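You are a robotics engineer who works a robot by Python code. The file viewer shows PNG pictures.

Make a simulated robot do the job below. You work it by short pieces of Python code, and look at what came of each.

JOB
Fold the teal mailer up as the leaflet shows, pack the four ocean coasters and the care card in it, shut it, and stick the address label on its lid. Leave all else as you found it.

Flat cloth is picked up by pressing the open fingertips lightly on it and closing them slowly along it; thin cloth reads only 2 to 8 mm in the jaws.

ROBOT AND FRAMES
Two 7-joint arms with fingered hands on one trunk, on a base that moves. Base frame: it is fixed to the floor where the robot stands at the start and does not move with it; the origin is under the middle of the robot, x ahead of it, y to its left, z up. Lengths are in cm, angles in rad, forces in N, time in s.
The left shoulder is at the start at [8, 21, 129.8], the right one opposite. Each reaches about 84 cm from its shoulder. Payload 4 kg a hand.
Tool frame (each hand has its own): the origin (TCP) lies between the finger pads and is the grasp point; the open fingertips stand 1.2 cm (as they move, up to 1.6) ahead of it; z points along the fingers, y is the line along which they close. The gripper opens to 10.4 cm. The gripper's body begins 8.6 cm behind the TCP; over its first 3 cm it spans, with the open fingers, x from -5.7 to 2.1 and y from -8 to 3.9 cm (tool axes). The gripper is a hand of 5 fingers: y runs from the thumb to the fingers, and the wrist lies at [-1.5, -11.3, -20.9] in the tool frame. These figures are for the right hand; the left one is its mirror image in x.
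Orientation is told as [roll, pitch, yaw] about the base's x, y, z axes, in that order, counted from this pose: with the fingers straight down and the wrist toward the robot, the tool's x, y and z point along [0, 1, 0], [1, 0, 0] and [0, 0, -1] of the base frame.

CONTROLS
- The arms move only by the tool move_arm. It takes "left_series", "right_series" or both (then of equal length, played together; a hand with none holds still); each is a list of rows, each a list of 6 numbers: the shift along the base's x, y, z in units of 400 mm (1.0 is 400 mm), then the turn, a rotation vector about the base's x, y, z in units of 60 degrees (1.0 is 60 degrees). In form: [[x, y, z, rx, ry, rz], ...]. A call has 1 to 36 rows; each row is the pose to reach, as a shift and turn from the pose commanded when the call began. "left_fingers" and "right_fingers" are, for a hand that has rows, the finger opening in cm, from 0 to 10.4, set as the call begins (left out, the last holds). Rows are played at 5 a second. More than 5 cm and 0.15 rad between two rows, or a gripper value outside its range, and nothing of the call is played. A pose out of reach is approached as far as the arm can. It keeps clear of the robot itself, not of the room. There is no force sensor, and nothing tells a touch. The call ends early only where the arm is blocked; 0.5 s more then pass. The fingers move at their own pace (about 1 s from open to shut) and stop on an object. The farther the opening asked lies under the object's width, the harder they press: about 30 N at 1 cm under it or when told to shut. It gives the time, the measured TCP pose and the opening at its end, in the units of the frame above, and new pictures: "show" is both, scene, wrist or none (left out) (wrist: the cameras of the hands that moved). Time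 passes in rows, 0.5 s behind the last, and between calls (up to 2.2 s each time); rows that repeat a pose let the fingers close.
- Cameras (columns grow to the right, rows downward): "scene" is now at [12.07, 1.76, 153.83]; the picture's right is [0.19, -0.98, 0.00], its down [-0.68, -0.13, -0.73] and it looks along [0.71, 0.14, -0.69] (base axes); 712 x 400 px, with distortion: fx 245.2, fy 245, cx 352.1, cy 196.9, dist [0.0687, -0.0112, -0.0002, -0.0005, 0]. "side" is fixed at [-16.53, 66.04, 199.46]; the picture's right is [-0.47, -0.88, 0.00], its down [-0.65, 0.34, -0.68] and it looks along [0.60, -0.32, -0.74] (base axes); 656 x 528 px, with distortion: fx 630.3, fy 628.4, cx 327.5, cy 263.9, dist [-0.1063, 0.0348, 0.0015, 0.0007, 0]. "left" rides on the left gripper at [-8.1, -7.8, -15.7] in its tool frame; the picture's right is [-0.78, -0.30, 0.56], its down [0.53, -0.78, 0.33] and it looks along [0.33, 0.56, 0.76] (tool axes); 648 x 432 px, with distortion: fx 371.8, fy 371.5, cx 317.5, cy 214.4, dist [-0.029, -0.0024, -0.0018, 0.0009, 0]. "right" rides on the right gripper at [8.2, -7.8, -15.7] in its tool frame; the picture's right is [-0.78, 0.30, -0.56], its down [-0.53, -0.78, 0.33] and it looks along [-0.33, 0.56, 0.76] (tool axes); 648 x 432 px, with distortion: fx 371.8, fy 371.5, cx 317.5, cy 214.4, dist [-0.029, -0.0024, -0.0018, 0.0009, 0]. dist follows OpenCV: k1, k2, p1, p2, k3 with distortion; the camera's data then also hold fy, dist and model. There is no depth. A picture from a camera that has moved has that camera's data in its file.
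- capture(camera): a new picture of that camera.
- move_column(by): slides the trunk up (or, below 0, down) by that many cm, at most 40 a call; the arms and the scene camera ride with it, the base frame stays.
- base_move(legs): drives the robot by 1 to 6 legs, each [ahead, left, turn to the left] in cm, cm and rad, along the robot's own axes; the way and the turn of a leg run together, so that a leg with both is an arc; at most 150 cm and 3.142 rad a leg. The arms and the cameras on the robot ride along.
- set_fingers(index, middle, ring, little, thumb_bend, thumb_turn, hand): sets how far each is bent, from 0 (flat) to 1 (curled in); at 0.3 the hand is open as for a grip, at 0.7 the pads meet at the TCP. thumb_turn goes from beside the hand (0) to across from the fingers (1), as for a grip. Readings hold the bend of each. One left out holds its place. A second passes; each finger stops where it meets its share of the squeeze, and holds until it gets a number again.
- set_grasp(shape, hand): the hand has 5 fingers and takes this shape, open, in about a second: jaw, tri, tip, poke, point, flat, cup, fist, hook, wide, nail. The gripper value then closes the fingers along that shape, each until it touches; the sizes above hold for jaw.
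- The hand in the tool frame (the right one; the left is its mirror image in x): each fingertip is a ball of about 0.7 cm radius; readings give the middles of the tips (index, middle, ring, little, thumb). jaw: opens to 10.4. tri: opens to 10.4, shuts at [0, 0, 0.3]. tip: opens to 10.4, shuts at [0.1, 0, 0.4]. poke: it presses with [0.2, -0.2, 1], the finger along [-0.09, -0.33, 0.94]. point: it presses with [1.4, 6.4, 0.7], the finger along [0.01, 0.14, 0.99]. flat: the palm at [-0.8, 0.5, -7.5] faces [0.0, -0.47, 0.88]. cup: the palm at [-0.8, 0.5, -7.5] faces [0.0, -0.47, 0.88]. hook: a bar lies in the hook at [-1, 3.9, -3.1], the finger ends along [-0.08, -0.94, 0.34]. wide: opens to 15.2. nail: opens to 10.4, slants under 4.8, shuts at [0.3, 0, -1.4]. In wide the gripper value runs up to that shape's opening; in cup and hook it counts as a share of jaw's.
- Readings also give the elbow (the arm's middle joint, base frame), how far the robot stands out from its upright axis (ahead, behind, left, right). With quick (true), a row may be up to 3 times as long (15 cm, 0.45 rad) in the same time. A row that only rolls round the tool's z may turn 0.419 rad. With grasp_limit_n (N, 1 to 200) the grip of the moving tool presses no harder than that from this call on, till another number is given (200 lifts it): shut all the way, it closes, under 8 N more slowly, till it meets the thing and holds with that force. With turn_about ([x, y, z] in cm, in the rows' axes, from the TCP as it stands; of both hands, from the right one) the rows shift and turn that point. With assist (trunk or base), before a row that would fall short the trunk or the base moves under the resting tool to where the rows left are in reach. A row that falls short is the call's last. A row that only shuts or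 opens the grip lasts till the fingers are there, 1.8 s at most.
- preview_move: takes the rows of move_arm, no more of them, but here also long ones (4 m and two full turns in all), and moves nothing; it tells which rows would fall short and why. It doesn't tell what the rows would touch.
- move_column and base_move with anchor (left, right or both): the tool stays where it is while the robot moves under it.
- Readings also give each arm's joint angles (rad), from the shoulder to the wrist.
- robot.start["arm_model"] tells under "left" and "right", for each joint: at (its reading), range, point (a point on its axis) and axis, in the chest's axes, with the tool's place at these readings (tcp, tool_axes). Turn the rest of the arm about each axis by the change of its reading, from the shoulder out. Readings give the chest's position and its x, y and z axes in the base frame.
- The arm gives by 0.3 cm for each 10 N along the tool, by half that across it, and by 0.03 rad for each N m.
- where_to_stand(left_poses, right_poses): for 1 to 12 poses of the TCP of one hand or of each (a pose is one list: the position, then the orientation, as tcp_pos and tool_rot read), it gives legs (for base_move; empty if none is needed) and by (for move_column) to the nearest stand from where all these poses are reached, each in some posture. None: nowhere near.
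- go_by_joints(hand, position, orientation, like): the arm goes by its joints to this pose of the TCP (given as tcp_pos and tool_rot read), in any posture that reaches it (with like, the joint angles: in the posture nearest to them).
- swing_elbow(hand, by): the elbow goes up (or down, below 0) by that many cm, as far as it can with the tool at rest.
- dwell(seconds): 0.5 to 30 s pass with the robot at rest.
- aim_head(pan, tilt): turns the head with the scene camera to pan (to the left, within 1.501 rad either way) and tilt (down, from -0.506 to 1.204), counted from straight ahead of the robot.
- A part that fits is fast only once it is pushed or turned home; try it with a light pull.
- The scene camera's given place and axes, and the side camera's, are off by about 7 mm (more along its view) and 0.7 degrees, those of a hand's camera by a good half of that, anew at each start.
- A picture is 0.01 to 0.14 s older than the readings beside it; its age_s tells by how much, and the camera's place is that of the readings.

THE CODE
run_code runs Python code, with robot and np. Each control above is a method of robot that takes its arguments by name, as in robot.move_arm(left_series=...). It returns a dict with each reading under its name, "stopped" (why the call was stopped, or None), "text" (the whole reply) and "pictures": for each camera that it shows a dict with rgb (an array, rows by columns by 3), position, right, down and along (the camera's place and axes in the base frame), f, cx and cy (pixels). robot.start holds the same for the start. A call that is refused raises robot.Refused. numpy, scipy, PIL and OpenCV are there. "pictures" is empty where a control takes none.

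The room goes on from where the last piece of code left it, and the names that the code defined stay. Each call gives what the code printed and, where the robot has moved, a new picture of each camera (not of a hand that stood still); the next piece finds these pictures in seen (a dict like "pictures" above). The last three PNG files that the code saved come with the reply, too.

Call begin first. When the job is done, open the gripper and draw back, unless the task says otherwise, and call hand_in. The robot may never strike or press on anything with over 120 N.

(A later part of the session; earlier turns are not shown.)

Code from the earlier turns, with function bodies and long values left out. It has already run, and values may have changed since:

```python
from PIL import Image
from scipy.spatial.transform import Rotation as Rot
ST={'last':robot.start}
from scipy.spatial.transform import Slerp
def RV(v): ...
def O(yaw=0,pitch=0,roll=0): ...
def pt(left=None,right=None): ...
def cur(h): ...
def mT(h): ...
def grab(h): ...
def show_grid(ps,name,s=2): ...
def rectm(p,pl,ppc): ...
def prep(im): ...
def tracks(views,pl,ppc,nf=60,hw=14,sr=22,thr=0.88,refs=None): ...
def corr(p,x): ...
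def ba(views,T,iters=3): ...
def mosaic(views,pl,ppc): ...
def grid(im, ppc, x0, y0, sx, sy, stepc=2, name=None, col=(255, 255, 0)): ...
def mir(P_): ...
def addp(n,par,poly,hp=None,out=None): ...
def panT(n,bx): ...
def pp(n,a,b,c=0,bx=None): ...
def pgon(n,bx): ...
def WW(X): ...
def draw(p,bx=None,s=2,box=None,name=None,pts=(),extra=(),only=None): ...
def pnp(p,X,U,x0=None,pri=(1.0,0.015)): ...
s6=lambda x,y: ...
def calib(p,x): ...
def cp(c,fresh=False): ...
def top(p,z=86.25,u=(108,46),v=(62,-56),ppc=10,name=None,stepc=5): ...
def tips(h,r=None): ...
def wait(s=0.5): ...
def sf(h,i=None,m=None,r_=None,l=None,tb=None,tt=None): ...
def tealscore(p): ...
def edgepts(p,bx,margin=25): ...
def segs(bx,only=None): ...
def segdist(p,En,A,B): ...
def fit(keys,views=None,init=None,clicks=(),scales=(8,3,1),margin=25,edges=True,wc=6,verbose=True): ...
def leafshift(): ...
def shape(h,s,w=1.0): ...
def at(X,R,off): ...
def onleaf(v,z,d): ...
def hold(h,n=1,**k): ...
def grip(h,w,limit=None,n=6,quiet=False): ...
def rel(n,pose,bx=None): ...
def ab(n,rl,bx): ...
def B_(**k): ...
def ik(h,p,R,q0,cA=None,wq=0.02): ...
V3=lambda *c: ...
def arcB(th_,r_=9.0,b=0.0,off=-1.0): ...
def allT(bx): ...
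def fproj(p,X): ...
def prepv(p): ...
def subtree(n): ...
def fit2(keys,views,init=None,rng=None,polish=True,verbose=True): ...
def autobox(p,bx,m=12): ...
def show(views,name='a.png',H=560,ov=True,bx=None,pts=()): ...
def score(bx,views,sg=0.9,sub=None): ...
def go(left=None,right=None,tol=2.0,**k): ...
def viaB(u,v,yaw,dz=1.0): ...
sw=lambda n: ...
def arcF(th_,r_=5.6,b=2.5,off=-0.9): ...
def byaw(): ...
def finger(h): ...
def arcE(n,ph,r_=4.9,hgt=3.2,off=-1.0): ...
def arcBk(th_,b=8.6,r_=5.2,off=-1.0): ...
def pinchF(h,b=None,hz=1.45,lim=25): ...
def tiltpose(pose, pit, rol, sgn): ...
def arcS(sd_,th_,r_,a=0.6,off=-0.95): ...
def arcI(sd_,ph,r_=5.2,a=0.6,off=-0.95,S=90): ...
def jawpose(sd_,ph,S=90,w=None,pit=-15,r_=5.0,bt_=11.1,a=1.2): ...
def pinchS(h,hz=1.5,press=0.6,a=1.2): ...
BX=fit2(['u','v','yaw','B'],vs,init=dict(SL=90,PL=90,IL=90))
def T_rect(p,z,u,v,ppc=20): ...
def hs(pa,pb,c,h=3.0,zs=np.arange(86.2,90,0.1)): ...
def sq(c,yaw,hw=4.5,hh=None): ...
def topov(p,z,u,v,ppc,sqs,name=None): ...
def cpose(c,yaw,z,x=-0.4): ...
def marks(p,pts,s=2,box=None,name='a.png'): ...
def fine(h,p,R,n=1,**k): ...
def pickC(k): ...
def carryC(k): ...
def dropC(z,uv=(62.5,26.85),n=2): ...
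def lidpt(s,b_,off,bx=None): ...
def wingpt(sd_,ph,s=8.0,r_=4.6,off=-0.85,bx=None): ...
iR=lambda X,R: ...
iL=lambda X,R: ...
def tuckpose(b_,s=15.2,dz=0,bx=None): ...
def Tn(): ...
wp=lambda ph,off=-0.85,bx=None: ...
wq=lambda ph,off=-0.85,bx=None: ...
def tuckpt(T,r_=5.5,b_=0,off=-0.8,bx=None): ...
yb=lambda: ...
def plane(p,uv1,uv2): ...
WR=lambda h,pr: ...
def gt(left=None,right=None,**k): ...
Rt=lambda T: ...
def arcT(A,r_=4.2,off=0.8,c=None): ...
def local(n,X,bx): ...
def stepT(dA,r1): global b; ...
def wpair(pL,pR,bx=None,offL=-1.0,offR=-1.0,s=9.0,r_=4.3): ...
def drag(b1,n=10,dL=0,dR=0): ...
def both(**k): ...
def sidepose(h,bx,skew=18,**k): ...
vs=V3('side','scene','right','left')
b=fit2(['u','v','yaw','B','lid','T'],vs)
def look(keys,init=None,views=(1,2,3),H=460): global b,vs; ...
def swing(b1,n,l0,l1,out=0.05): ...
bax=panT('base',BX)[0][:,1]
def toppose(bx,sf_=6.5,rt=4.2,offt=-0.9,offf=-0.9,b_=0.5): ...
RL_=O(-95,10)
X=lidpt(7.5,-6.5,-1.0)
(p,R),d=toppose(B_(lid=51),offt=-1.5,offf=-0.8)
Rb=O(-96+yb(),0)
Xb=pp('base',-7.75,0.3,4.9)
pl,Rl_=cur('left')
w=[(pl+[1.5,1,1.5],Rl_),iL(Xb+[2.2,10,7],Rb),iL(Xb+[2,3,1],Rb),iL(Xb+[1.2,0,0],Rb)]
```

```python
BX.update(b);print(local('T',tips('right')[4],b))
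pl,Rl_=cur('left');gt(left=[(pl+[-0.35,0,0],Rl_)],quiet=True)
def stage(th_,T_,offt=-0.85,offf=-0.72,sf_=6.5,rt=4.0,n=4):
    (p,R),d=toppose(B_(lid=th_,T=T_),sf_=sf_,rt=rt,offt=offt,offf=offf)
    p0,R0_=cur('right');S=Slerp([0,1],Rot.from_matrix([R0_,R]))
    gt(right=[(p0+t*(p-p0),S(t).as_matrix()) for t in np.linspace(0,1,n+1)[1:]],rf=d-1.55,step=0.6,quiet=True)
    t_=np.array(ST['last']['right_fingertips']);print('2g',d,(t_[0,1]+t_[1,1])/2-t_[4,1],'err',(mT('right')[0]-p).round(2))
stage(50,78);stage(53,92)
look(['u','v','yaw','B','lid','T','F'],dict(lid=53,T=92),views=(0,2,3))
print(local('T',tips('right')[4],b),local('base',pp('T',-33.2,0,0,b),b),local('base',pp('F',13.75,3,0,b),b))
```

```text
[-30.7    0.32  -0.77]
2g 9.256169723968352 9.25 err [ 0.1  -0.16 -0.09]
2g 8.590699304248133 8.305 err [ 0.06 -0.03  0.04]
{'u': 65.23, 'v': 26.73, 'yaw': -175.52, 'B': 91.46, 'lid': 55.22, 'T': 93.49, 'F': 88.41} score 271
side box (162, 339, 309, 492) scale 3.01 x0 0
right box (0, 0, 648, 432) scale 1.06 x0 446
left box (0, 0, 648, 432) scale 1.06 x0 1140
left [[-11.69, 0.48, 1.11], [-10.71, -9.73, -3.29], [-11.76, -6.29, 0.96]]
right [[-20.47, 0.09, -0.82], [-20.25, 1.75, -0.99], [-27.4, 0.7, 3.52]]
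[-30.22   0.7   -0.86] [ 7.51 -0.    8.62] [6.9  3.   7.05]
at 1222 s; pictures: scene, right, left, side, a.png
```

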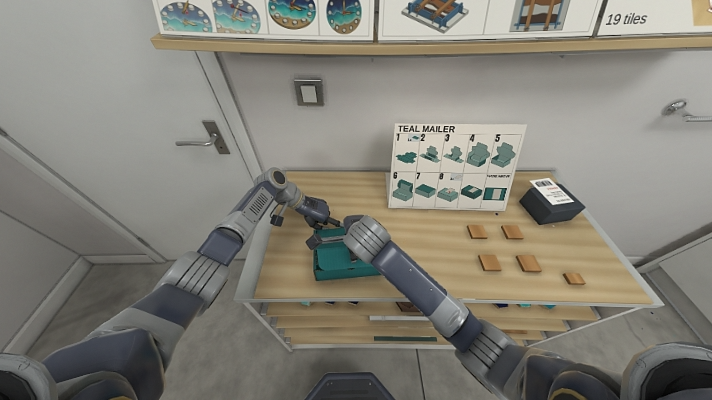

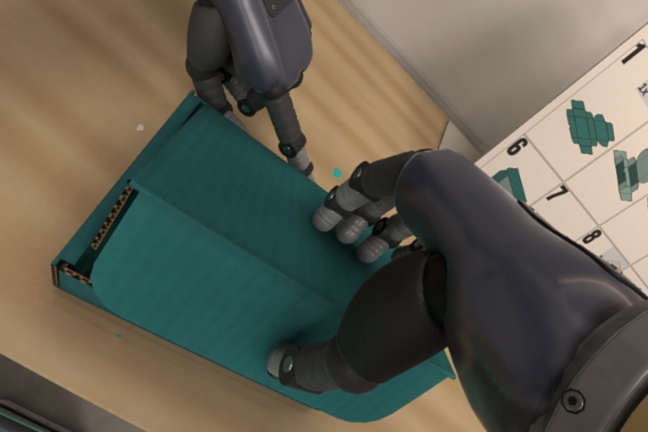

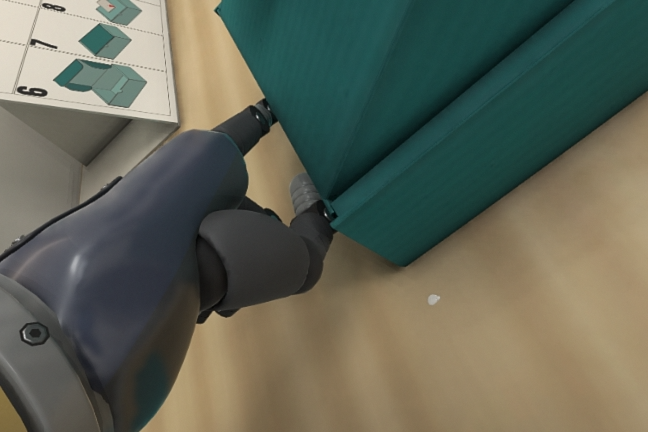

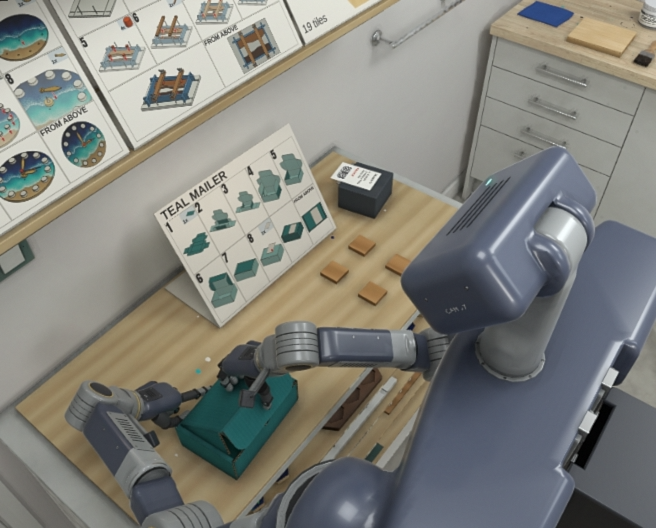

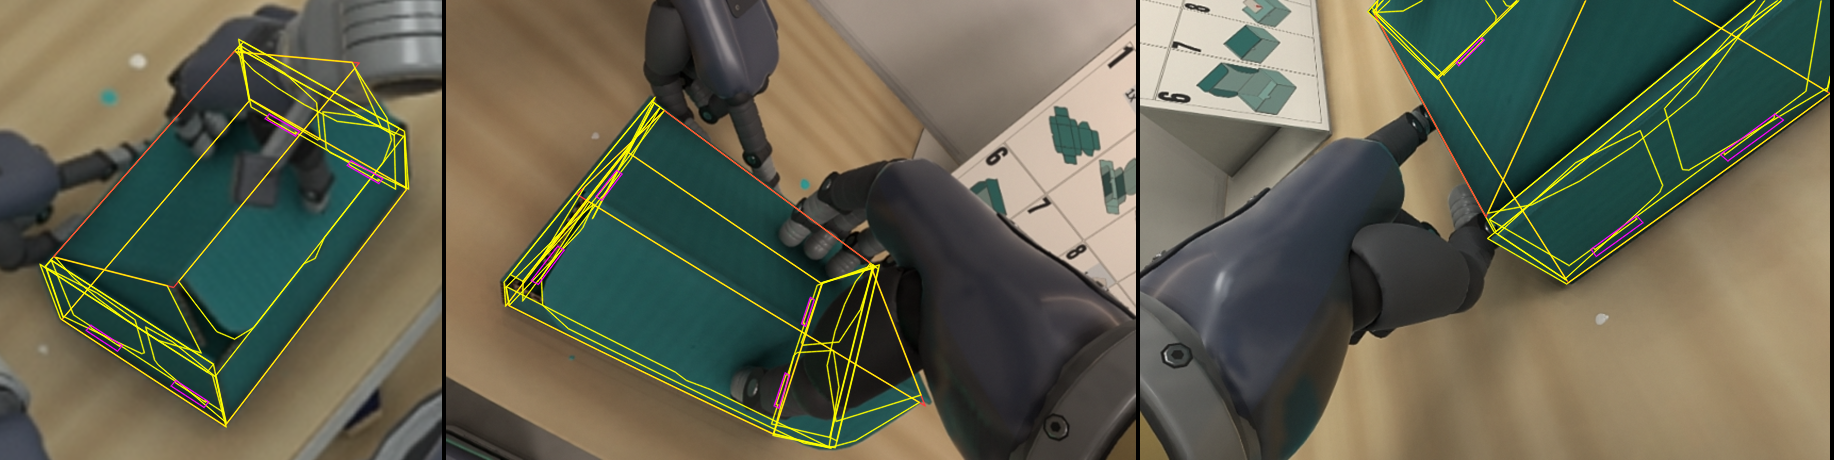

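```python
BX.update(b);BX['u']=65.3
stage(54.5,100,offf=-0.8);stage(56,107,offf=-0.8)
look(['u','v','yaw','B','lid','T','F'],dict(lid=56,T=106),views=(0,2,3))
print(local('T',tips('right')[4],b),local('base',pp('T',-33.2,0,0,b),b),local('base',pp('F',13.75,3,0,b),b))
a=draw(vs[2],b,s=2.5,box=(40,130,440,432),only=[]);c=draw(vs[0],b,s=7,box=(190,375,300,483),only=[])
Image.fromarray(np.hstack([a[:750],c[:750]])).save('b.png')
```

```text
2g 8.206223381377711 8.515 err [ 0.08 -0.06 -0.04]
2g 7.802722450659625 7.885 err [ 0.01 -0.16  0.06]
{'u': 65.54, 'v': 26.79, 'yaw': -175.21, 'B': 90.92, 'lid': 58.26, 'T': 96.22, 'F': 88.38} score 263
side box (161, 338, 307, 491) scale 3.01 x0 0
right box (0, 0, 648, 432) scale 1.06 x0 443
left box (0, 0, 648, 432) scale 1.06 x0 1137
left [[-12.06, 0.44, 1.44], [-10.84, -9.66, -2.98], [-12.1, -6.22, 1.21]]
right [[-20.84, 0.17, -0.59], [-20.63, 1.87, -0.73], [-27.14, 0.67, 3.94]]
[-30.62   0.67  -0.81] [ 7.22 -0.    7.87] [6.9  3.   7.05]
at 1225 s; pictures: scene, right, side, a.png, b.png
```

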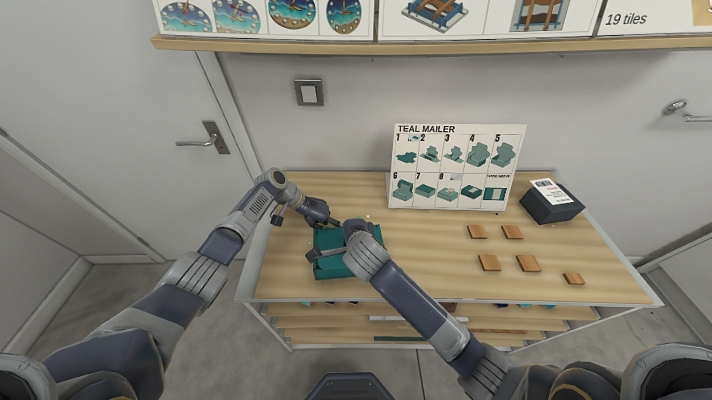

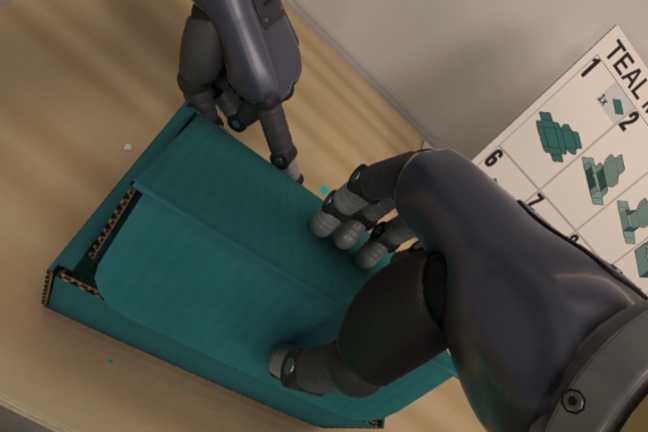

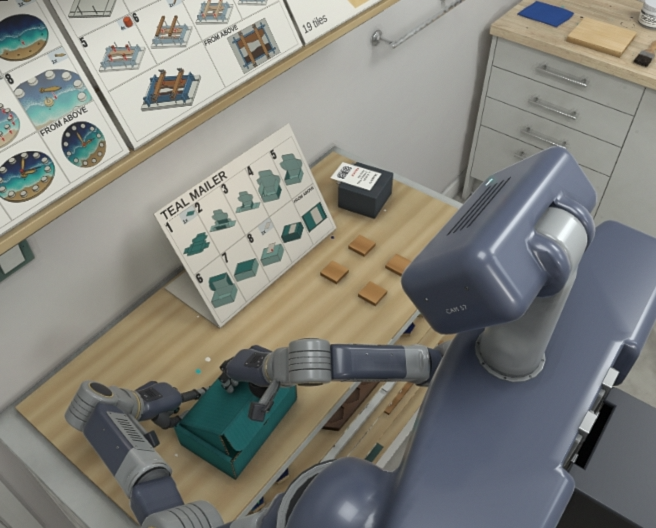

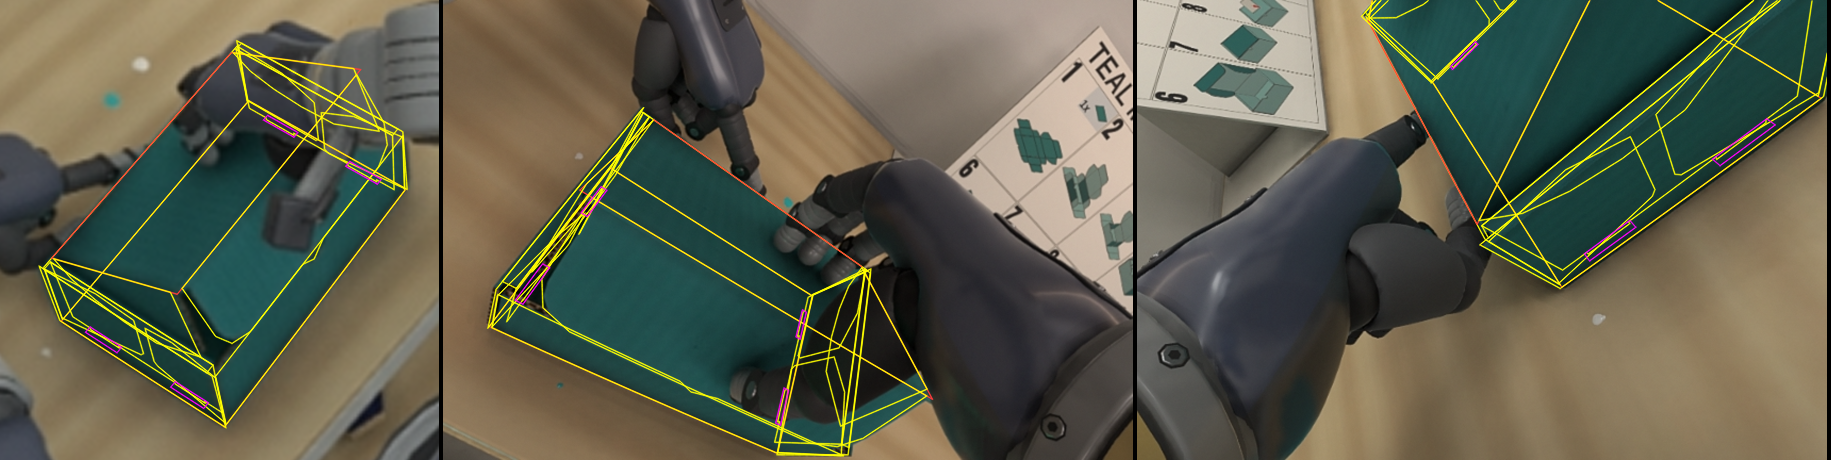

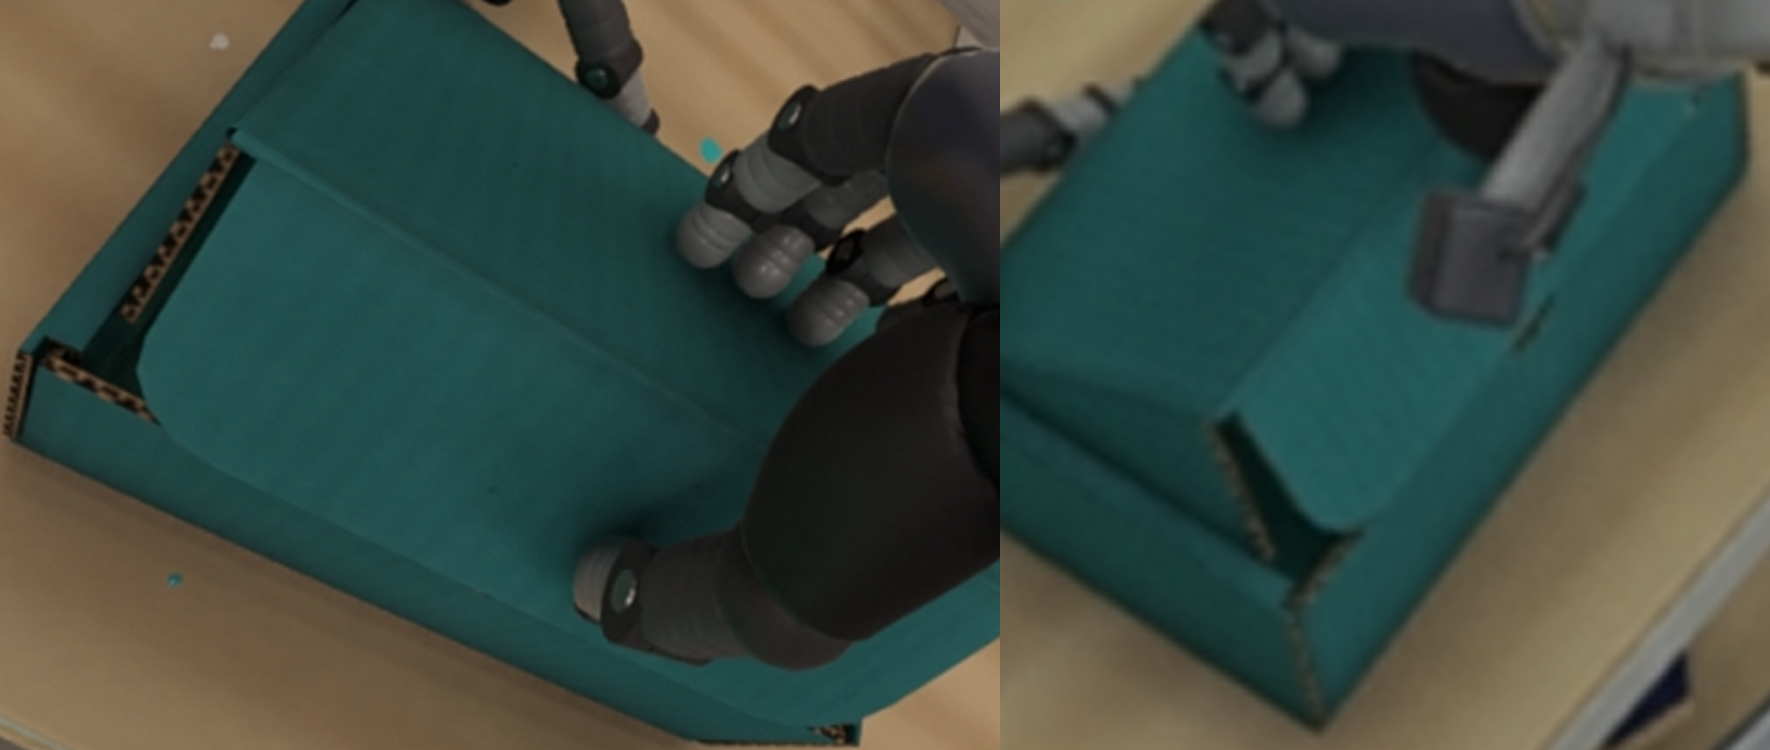

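```python
BX.update(b)
opn=7.80-1.55-0.35
pl,Rl_=cur('left');p,R=cur('right');fw=panT('base',BX)[0][:,0]
gt(left=[(pl+0.2*fw,Rl_)]*3,right=[(p-0.3*fw*t+[0,0,0.05*t],R) for t in(.33,.66,1)],rf=opn)
def look2(init):
    look(['u','v','yaw','B','lid','T','F'],init,views=(0,2,3))
    print(local('T',tips('right')[4],b),'tip',local('base',pp('T',-33.2,0,0,b),b),'wall',local('base',pp('F',13.75,3,0,b),b))
    a=draw(vs[2],b,s=2.5,box=(20,130,420,432),only=[]);c=draw(vs[0],b,s=7,box=(190,375,300,483),only=[])
    Image.fromarray(np.hstack([a[:750],c[:750]])).save('b.png')
look2(dict(T=104))
```

```text
left tcpT [74.21 36.76 88.67] err [ 0.17  0.09 -0.08] rerr° [0.  0.3 0.1] w 5.43 q [ 0.25  0.87 -0.77  0.65  1.23 -1.32 -1.54] elbT [ 46.  54. 113.]
  right tcpT [63.23 26.02 97.61] err [ 0.03 -0.04  0.01] rerr° [0.1 0.  0.2] w 5.88 q [ 0.3   0.3  -1.1   1.81 -0.24 -1.38  0.76] elbT [ 33.   2. 105.]
{'u': 65.63, 'v': 26.87, 'yaw': -175.21, 'B': 91.34, 'lid': 61.04, 'T': 103.38, 'F': 88.43} score 292
side box (160, 338, 307, 491) scale 3.01 x0 0
right box (0, 0, 648, 432) scale 1.06 x0 446
left box (0, 0, 648, 432) scale 1.06 x0 1140
left [[-12.37, 0.64, 1.25], [-10.72, -9.72, -2.66], [-12.02, -6.23, 1.43]]
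right [[-20.74, 0.06, -1.01], [-20.65, 1.75, -1.19], [-27.0, 0.61, 3.09]]
[-29.7    0.61  -0.95] tip [ 6.53 -0.    6.85] wall [6.89 3.   7.05]
at 1227 s; pictures: scene, side, a.png, b.png
```

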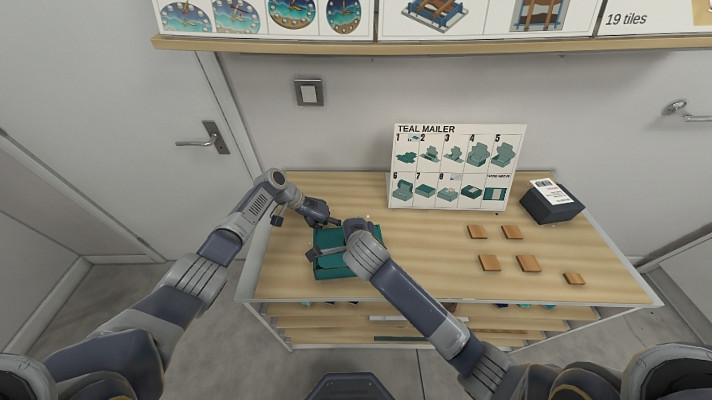

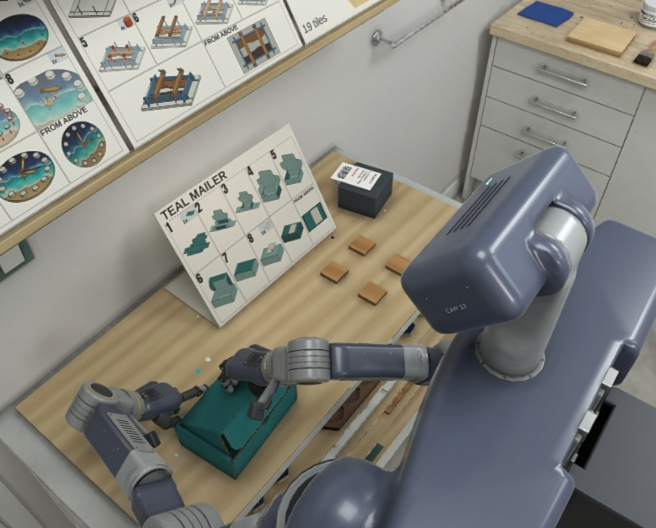

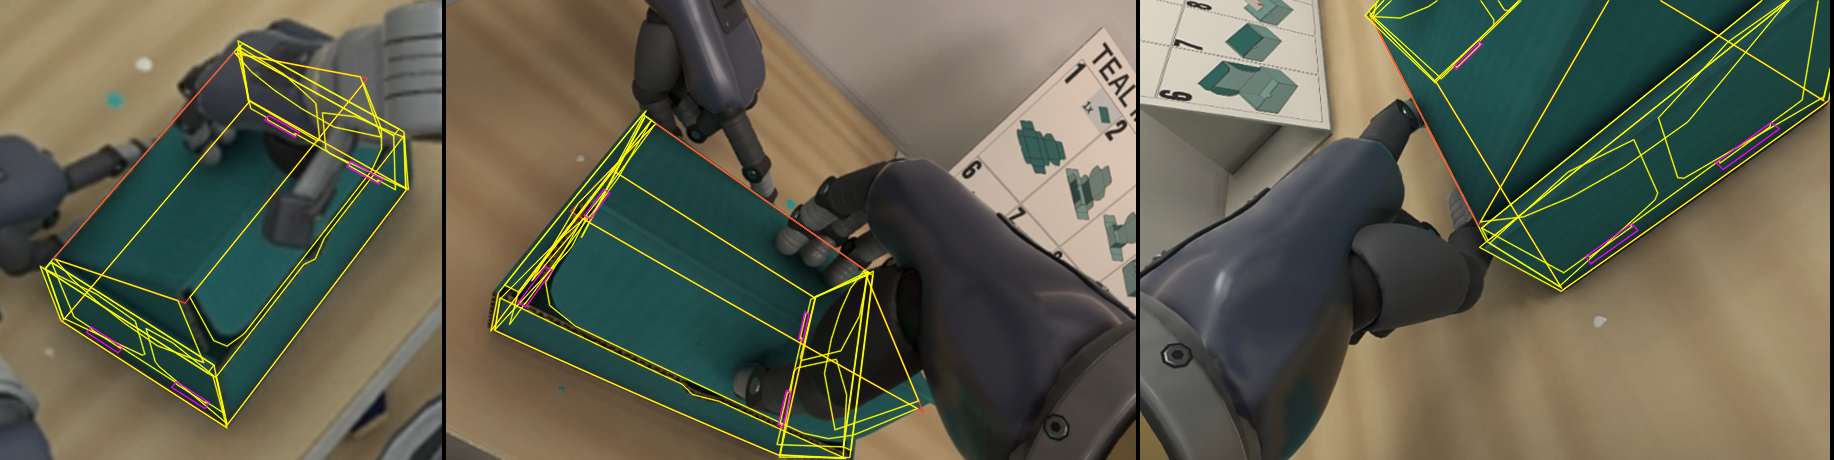

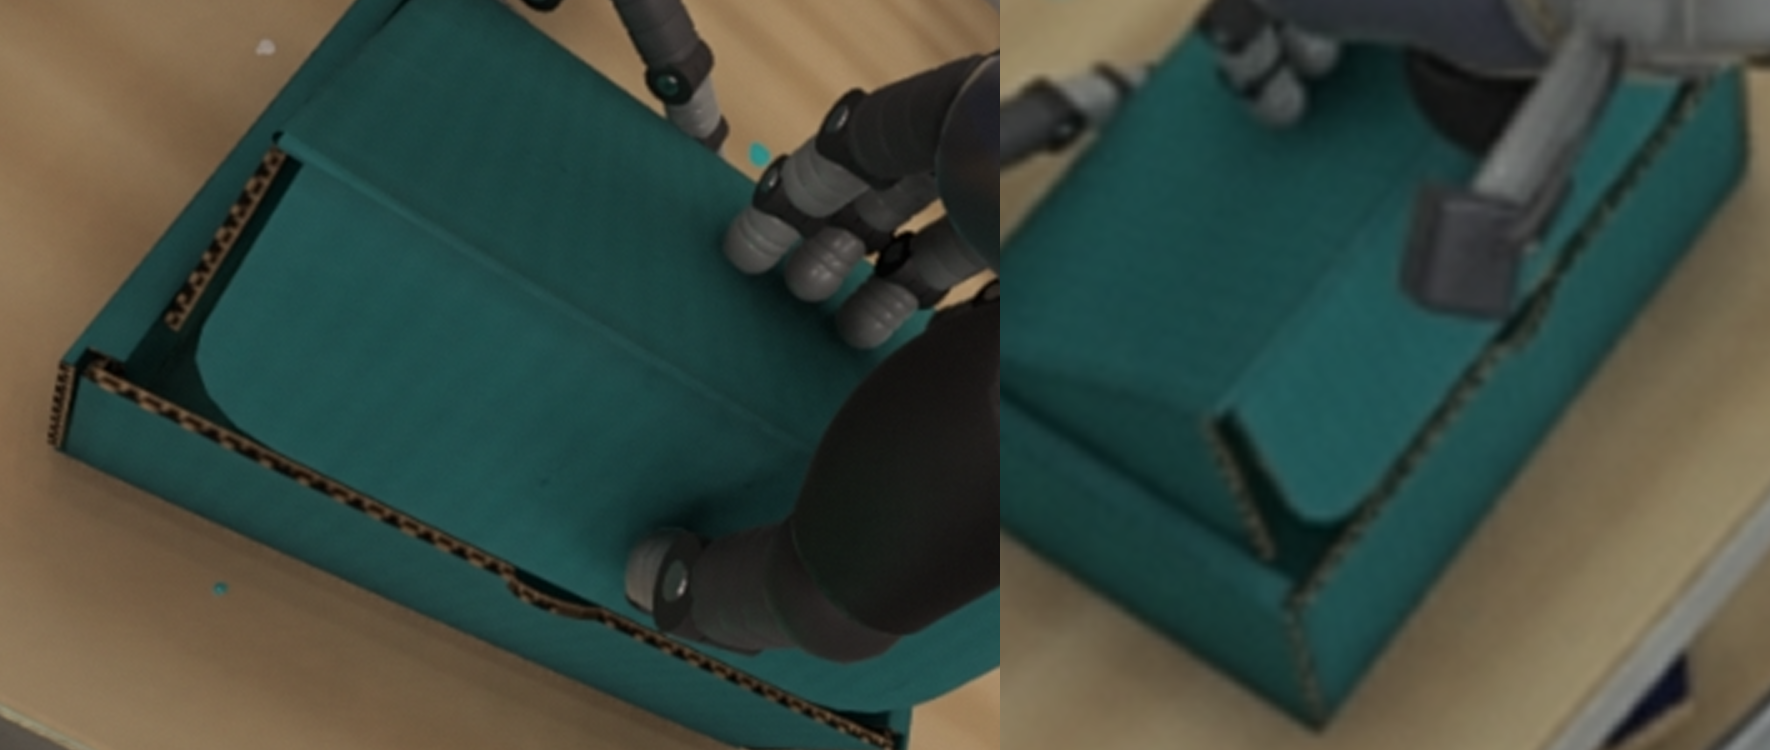

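```python
BX.update(b)
def aboutHinge(pr,deg):
    H=lidpt(0,0,0);ax=panT('base',BX)[0][:,1];Q=RV(ax*np.radians(deg))
    return (H+Q@(pr[0]-H),Q@pr[1])
c0=cur('right');print(aboutHinge(c0,9)[0]-c0[0])
gt(right=[aboutHinge(c0,d_) for d_ in (1.5,3,4.5,6,7.5,9)],step=0.5)
look2(dict(lid=67,T=104))
print(local('base',tips('right')[4],b))
```

```text
[-0.54 -0.04 -1.46]
  right tcpT [62.68 26.01 96.9 ] err [ 0.02 -0.01  0.76] rerr° [-0.1 -0.2  0.1] w 6.14 q [ 0.42  0.04 -1.15  1.83 -0.53 -1.12  0.72] elbT [ 25.   4. 104.]
{'u': 65.54, 'v': 26.75, 'yaw': -174.99, 'B': 91.26, 'lid': 64.58, 'T': 104.19, 'F': 91.75} score 270
side box (161, 338, 307, 491) scale 3.01 x0 0
right box (0, 0, 648, 432) scale 1.06 x0 443
left box (0, 0, 648, 432) scale 1.06 x0 1137
left [[-12.28, 0.43, 1.5], [-10.49, -9.81, -2.53], [-12.04, -6.33, 1.47]]
right [[-20.77, -0.03, -1.27], [-20.78, 1.61, -1.34], [-26.86, 0.43, 3.65]]
[-30.26   0.43  -1.  ] tip [6.39 0.   6.05] wall [6.48 3.   7.05]
[6.86 0.43 9.11]
at 1228 s; pictures: scene, right, side, a.png, b.png
```

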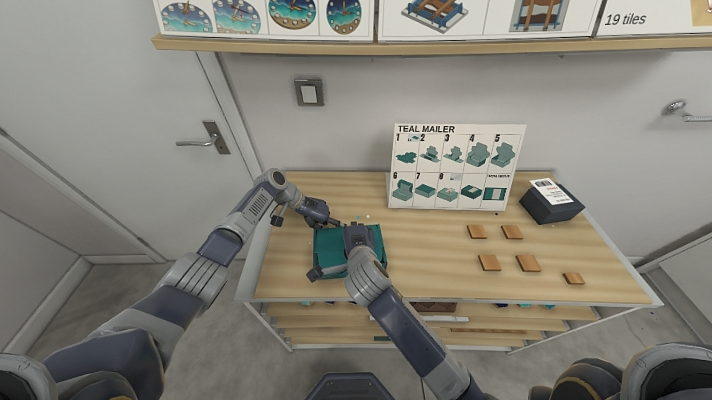

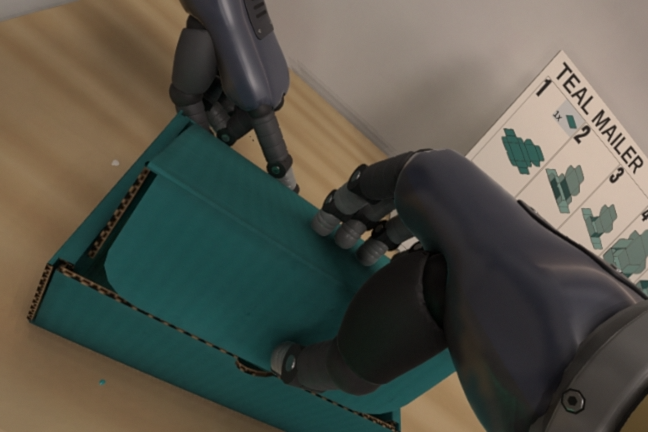

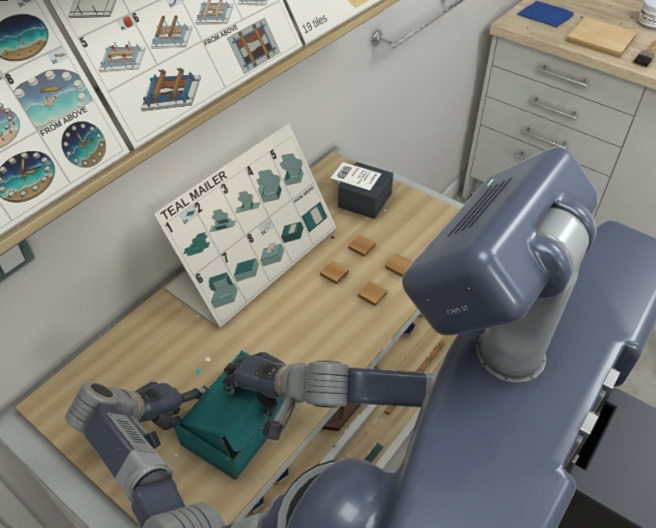

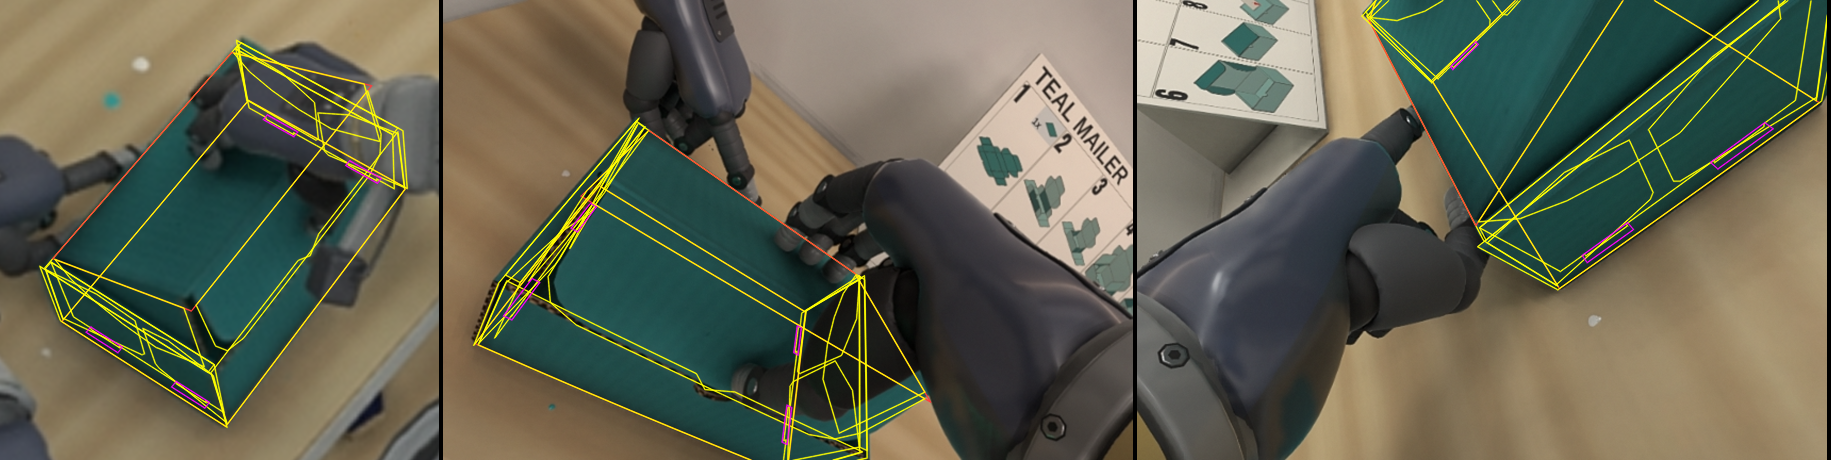

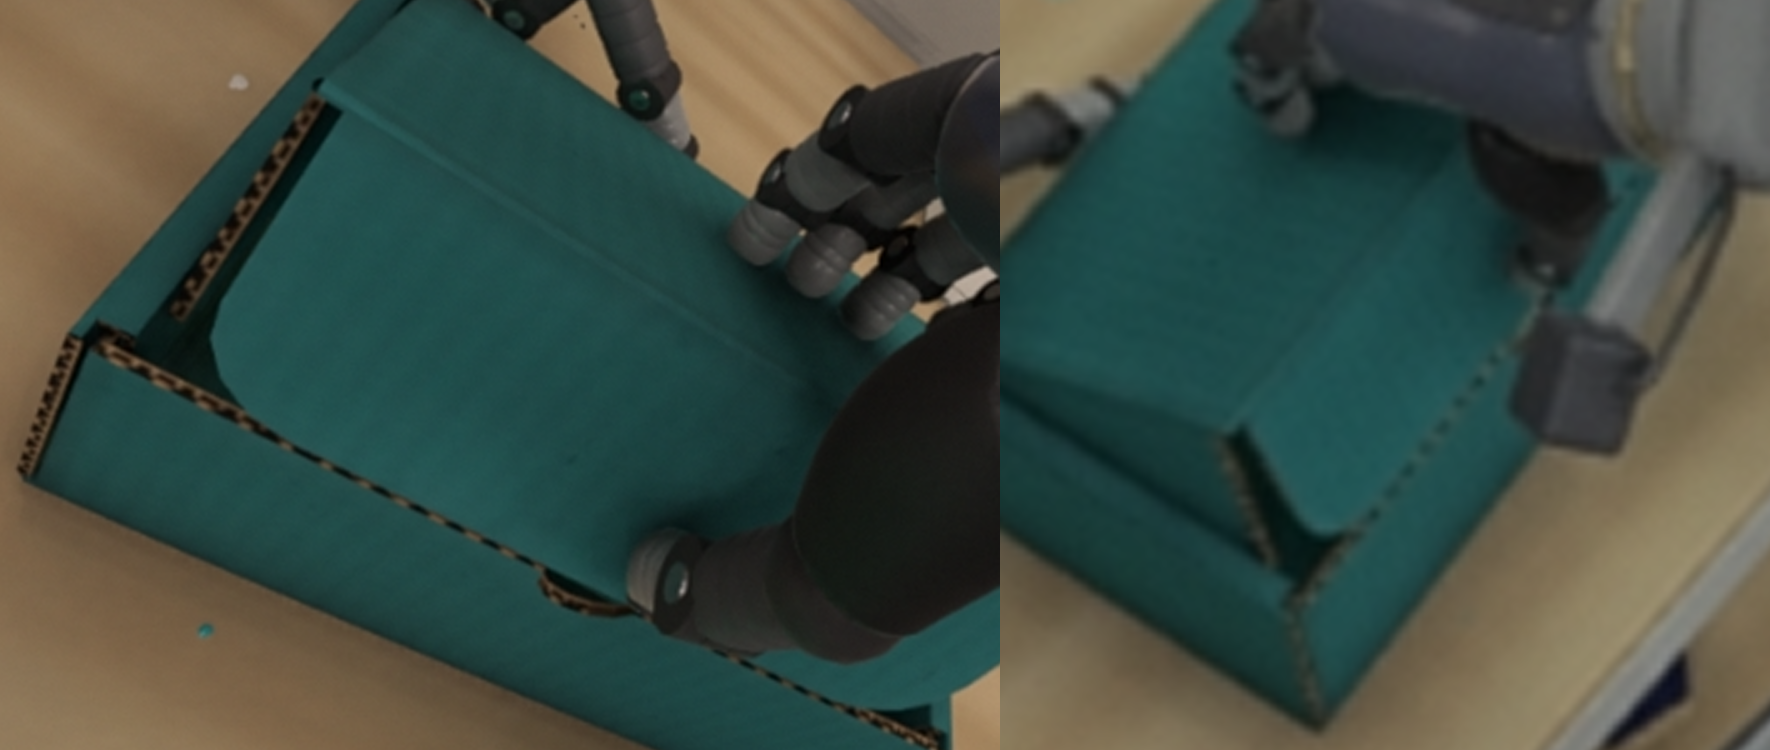

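```python
gt(right=[aboutHinge(c0,d_) for d_ in (6,3,0.5)],step=0.6)
opn-=0.35
p,R=cur('right')
gt(right=[(p-0.2*fw*t,R) for t in(.33,.66,1)],rf=opn)
BX.update(F=88.5)
look2(dict(lid=58,T=108))
print(local('base',tips('right')[4],b),ST['last']['right_fingertips'],ST['last']['left_fingertips'][0])
```

```text
right tcpT [63.13 26.09 97.6 ] err [-0.03  0.03  0.08] rerr° [-0.  -0.   0.3] w 5.87 q [ 0.34  0.3  -1.15  1.81 -0.25 -1.37  0.77] elbT [ 33.   2. 105.]
  right tcpT [63.41 26.13 97.6 ] err [0.04 0.05 0.08] rerr° [ 0.1 -0.1  0.2] w 5.54 q [ 0.33  0.31 -1.15  1.8  -0.24 -1.37  0.78] elbT [ 33.   2. 105.]
{'u': 65.69, 'v': 26.79, 'yaw': -174.64, 'B': 91.98, 'lid': 57.29, 'T': 108.45, 'F': 88.55} score 288
side box (161, 338, 307, 491) scale 3.01 x0 0
right box (0, 0, 648, 432) scale 1.06 x0 443
left box (0, 0, 648, 432) scale 1.06 x0 1137
left [[-12.04, 0.37, 1.7], [-10.78, -9.73, -2.8], [-11.87, -6.28, 1.37]]
right [[-20.7, -0.12, -0.64], [-20.54, 1.54, -0.76], [-26.31, 0.41, 3.52]]
[-30.23   0.41  -0.7 ] tip [ 6.05 -0.    7.41] wall [6.88 3.   7.05]
[ 6.1   0.41 10.46] [[0.6, 3.15, 0.45], [-1.06, 3.37, 0.45], [-2.75, 2.95, 0.01], [-4.3, 3.12, -1.21], [-0.01, -3.83, 0.34]] [-1.27, 9.72, -2.5]
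at 1230 s; pictures: scene, right, side, a.png, b.png
```

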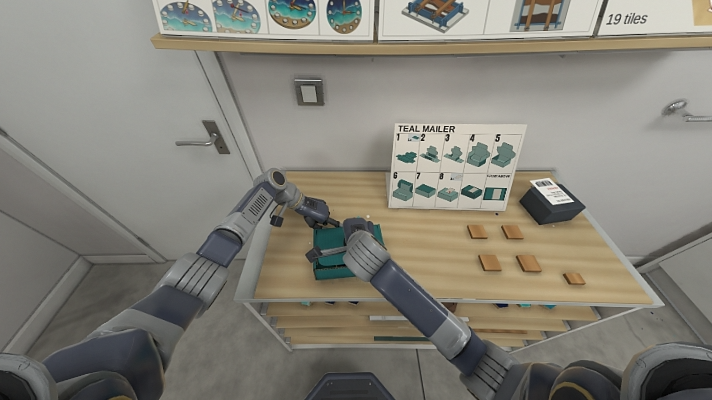

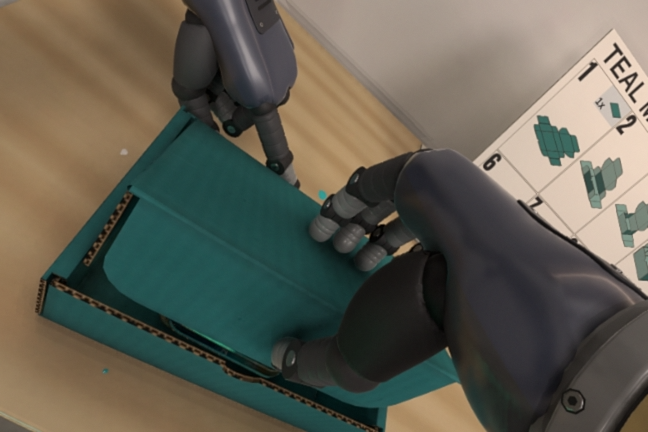

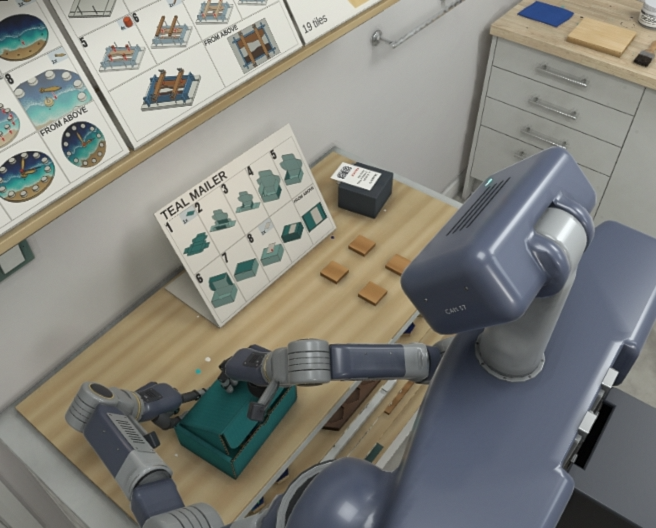

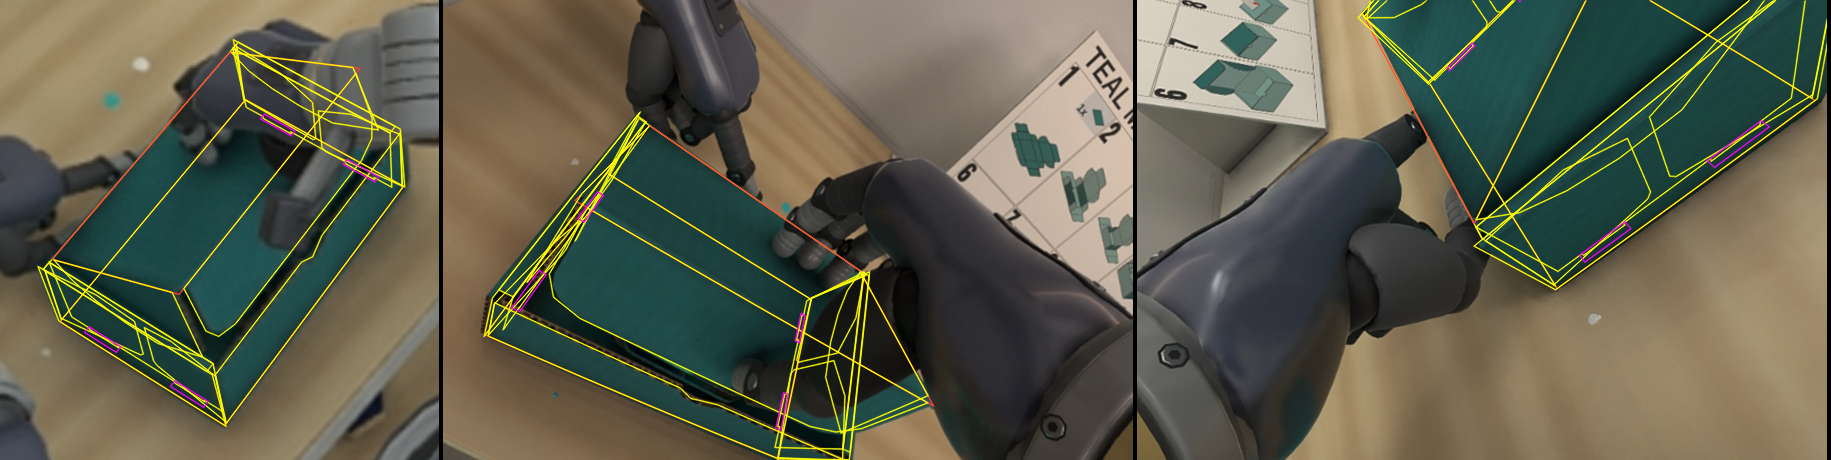

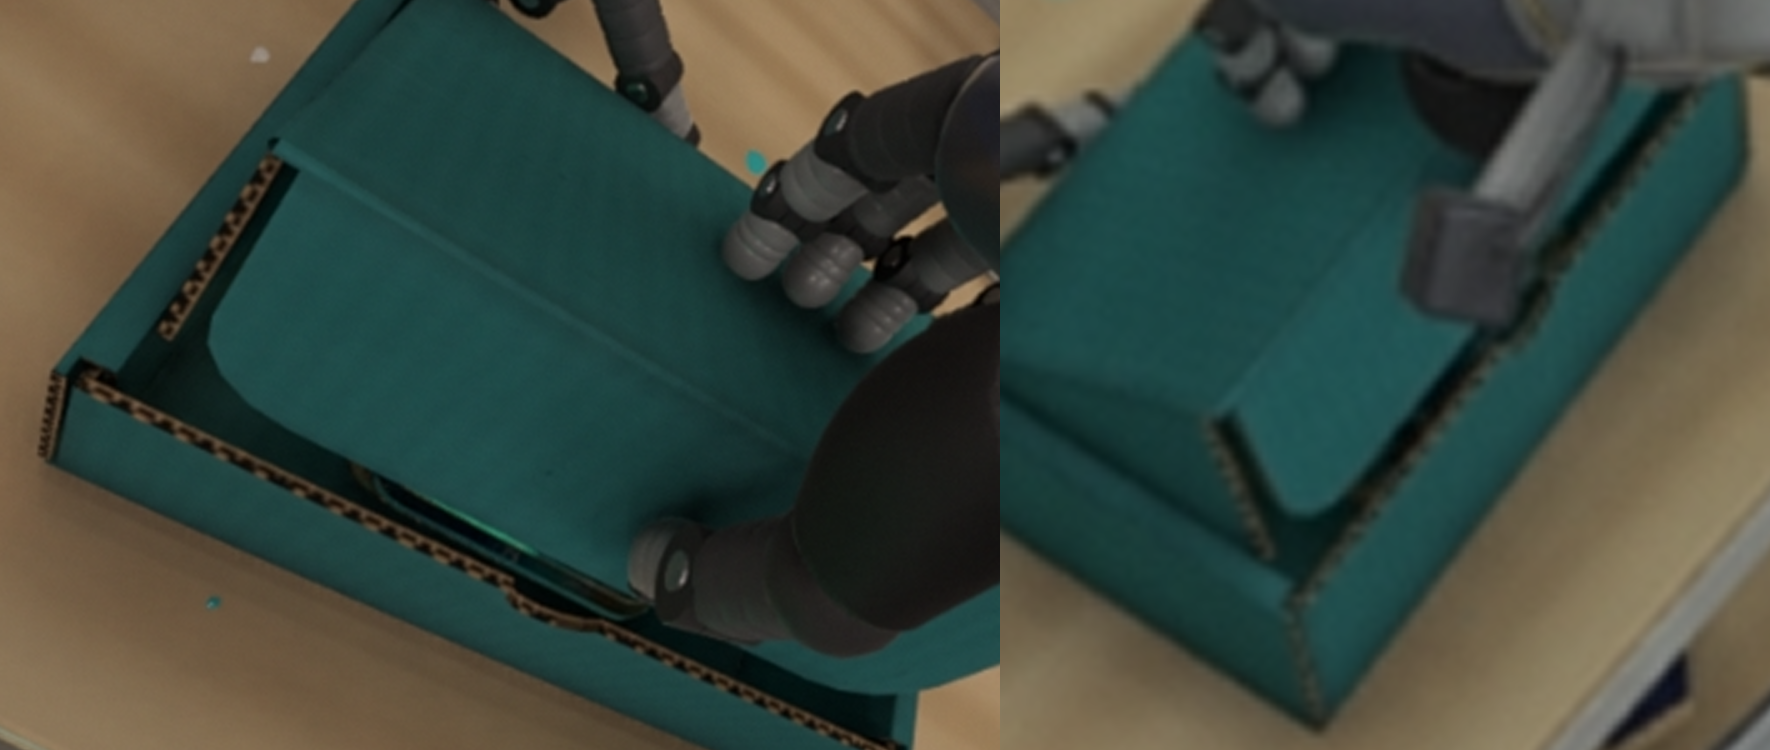

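```python
BX.update(b);c0=cur('right')
gt(right=[aboutHinge(c0,d_) for d_ in (1.5,3,4.5)],step=0.5)
assert mT('right')[0][2]-cur('right')[0][2]<0.3
gt(right=[aboutHinge(c0,d_) for d_ in (6,7.5,9)],step=0.5)
look2(dict(lid=66,T=108))
print(local('base',tips('right')[4],b))
```

```text
right tcpT [63.17 26.06 96.86] err [0.1  0.01 0.04] rerr° [-0.3 -0.2  0.3] w 5.66 q [ 0.41  0.19 -1.19  1.81 -0.39 -1.25  0.76] elbT [ 29.   2. 104.]
  right tcpT [62.97 26.06 96.2 ] err [0.14 0.03 0.11] rerr° [-0.   0.   0.1] w 5.69 q [ 0.48  0.04 -1.21  1.81 -0.54 -1.09  0.73] elbT [ 25.   4. 104.]
{'u': 65.59, 'v': 26.65, 'yaw': -174.65, 'B': 91.46, 'lid': 66.81, 'T': 109.25, 'F': 88.18} score 288
side box (162, 338, 307, 490) scale 3.03 x0 0
right box (0, 0, 648, 432) scale 1.06 x0 443
left box (0, 0, 648, 432) scale 1.06 x0 1137
left [[-12.43, 0.14, 1.9], [-10.33, -9.88, -2.3], [-12.07, -6.42, 1.64]]
right [[-20.56, -0.21, -0.71], [-20.41, 1.45, -0.84], [-26.37, 0.31, 3.51]]
[-30.19   0.31  -0.8 ] tip [5.79 0.   5.45] wall [6.92 3.   7.05]
[6.46 0.31 8.49]
at 1232 s; pictures: scene, right, side, a.png, b.png
```

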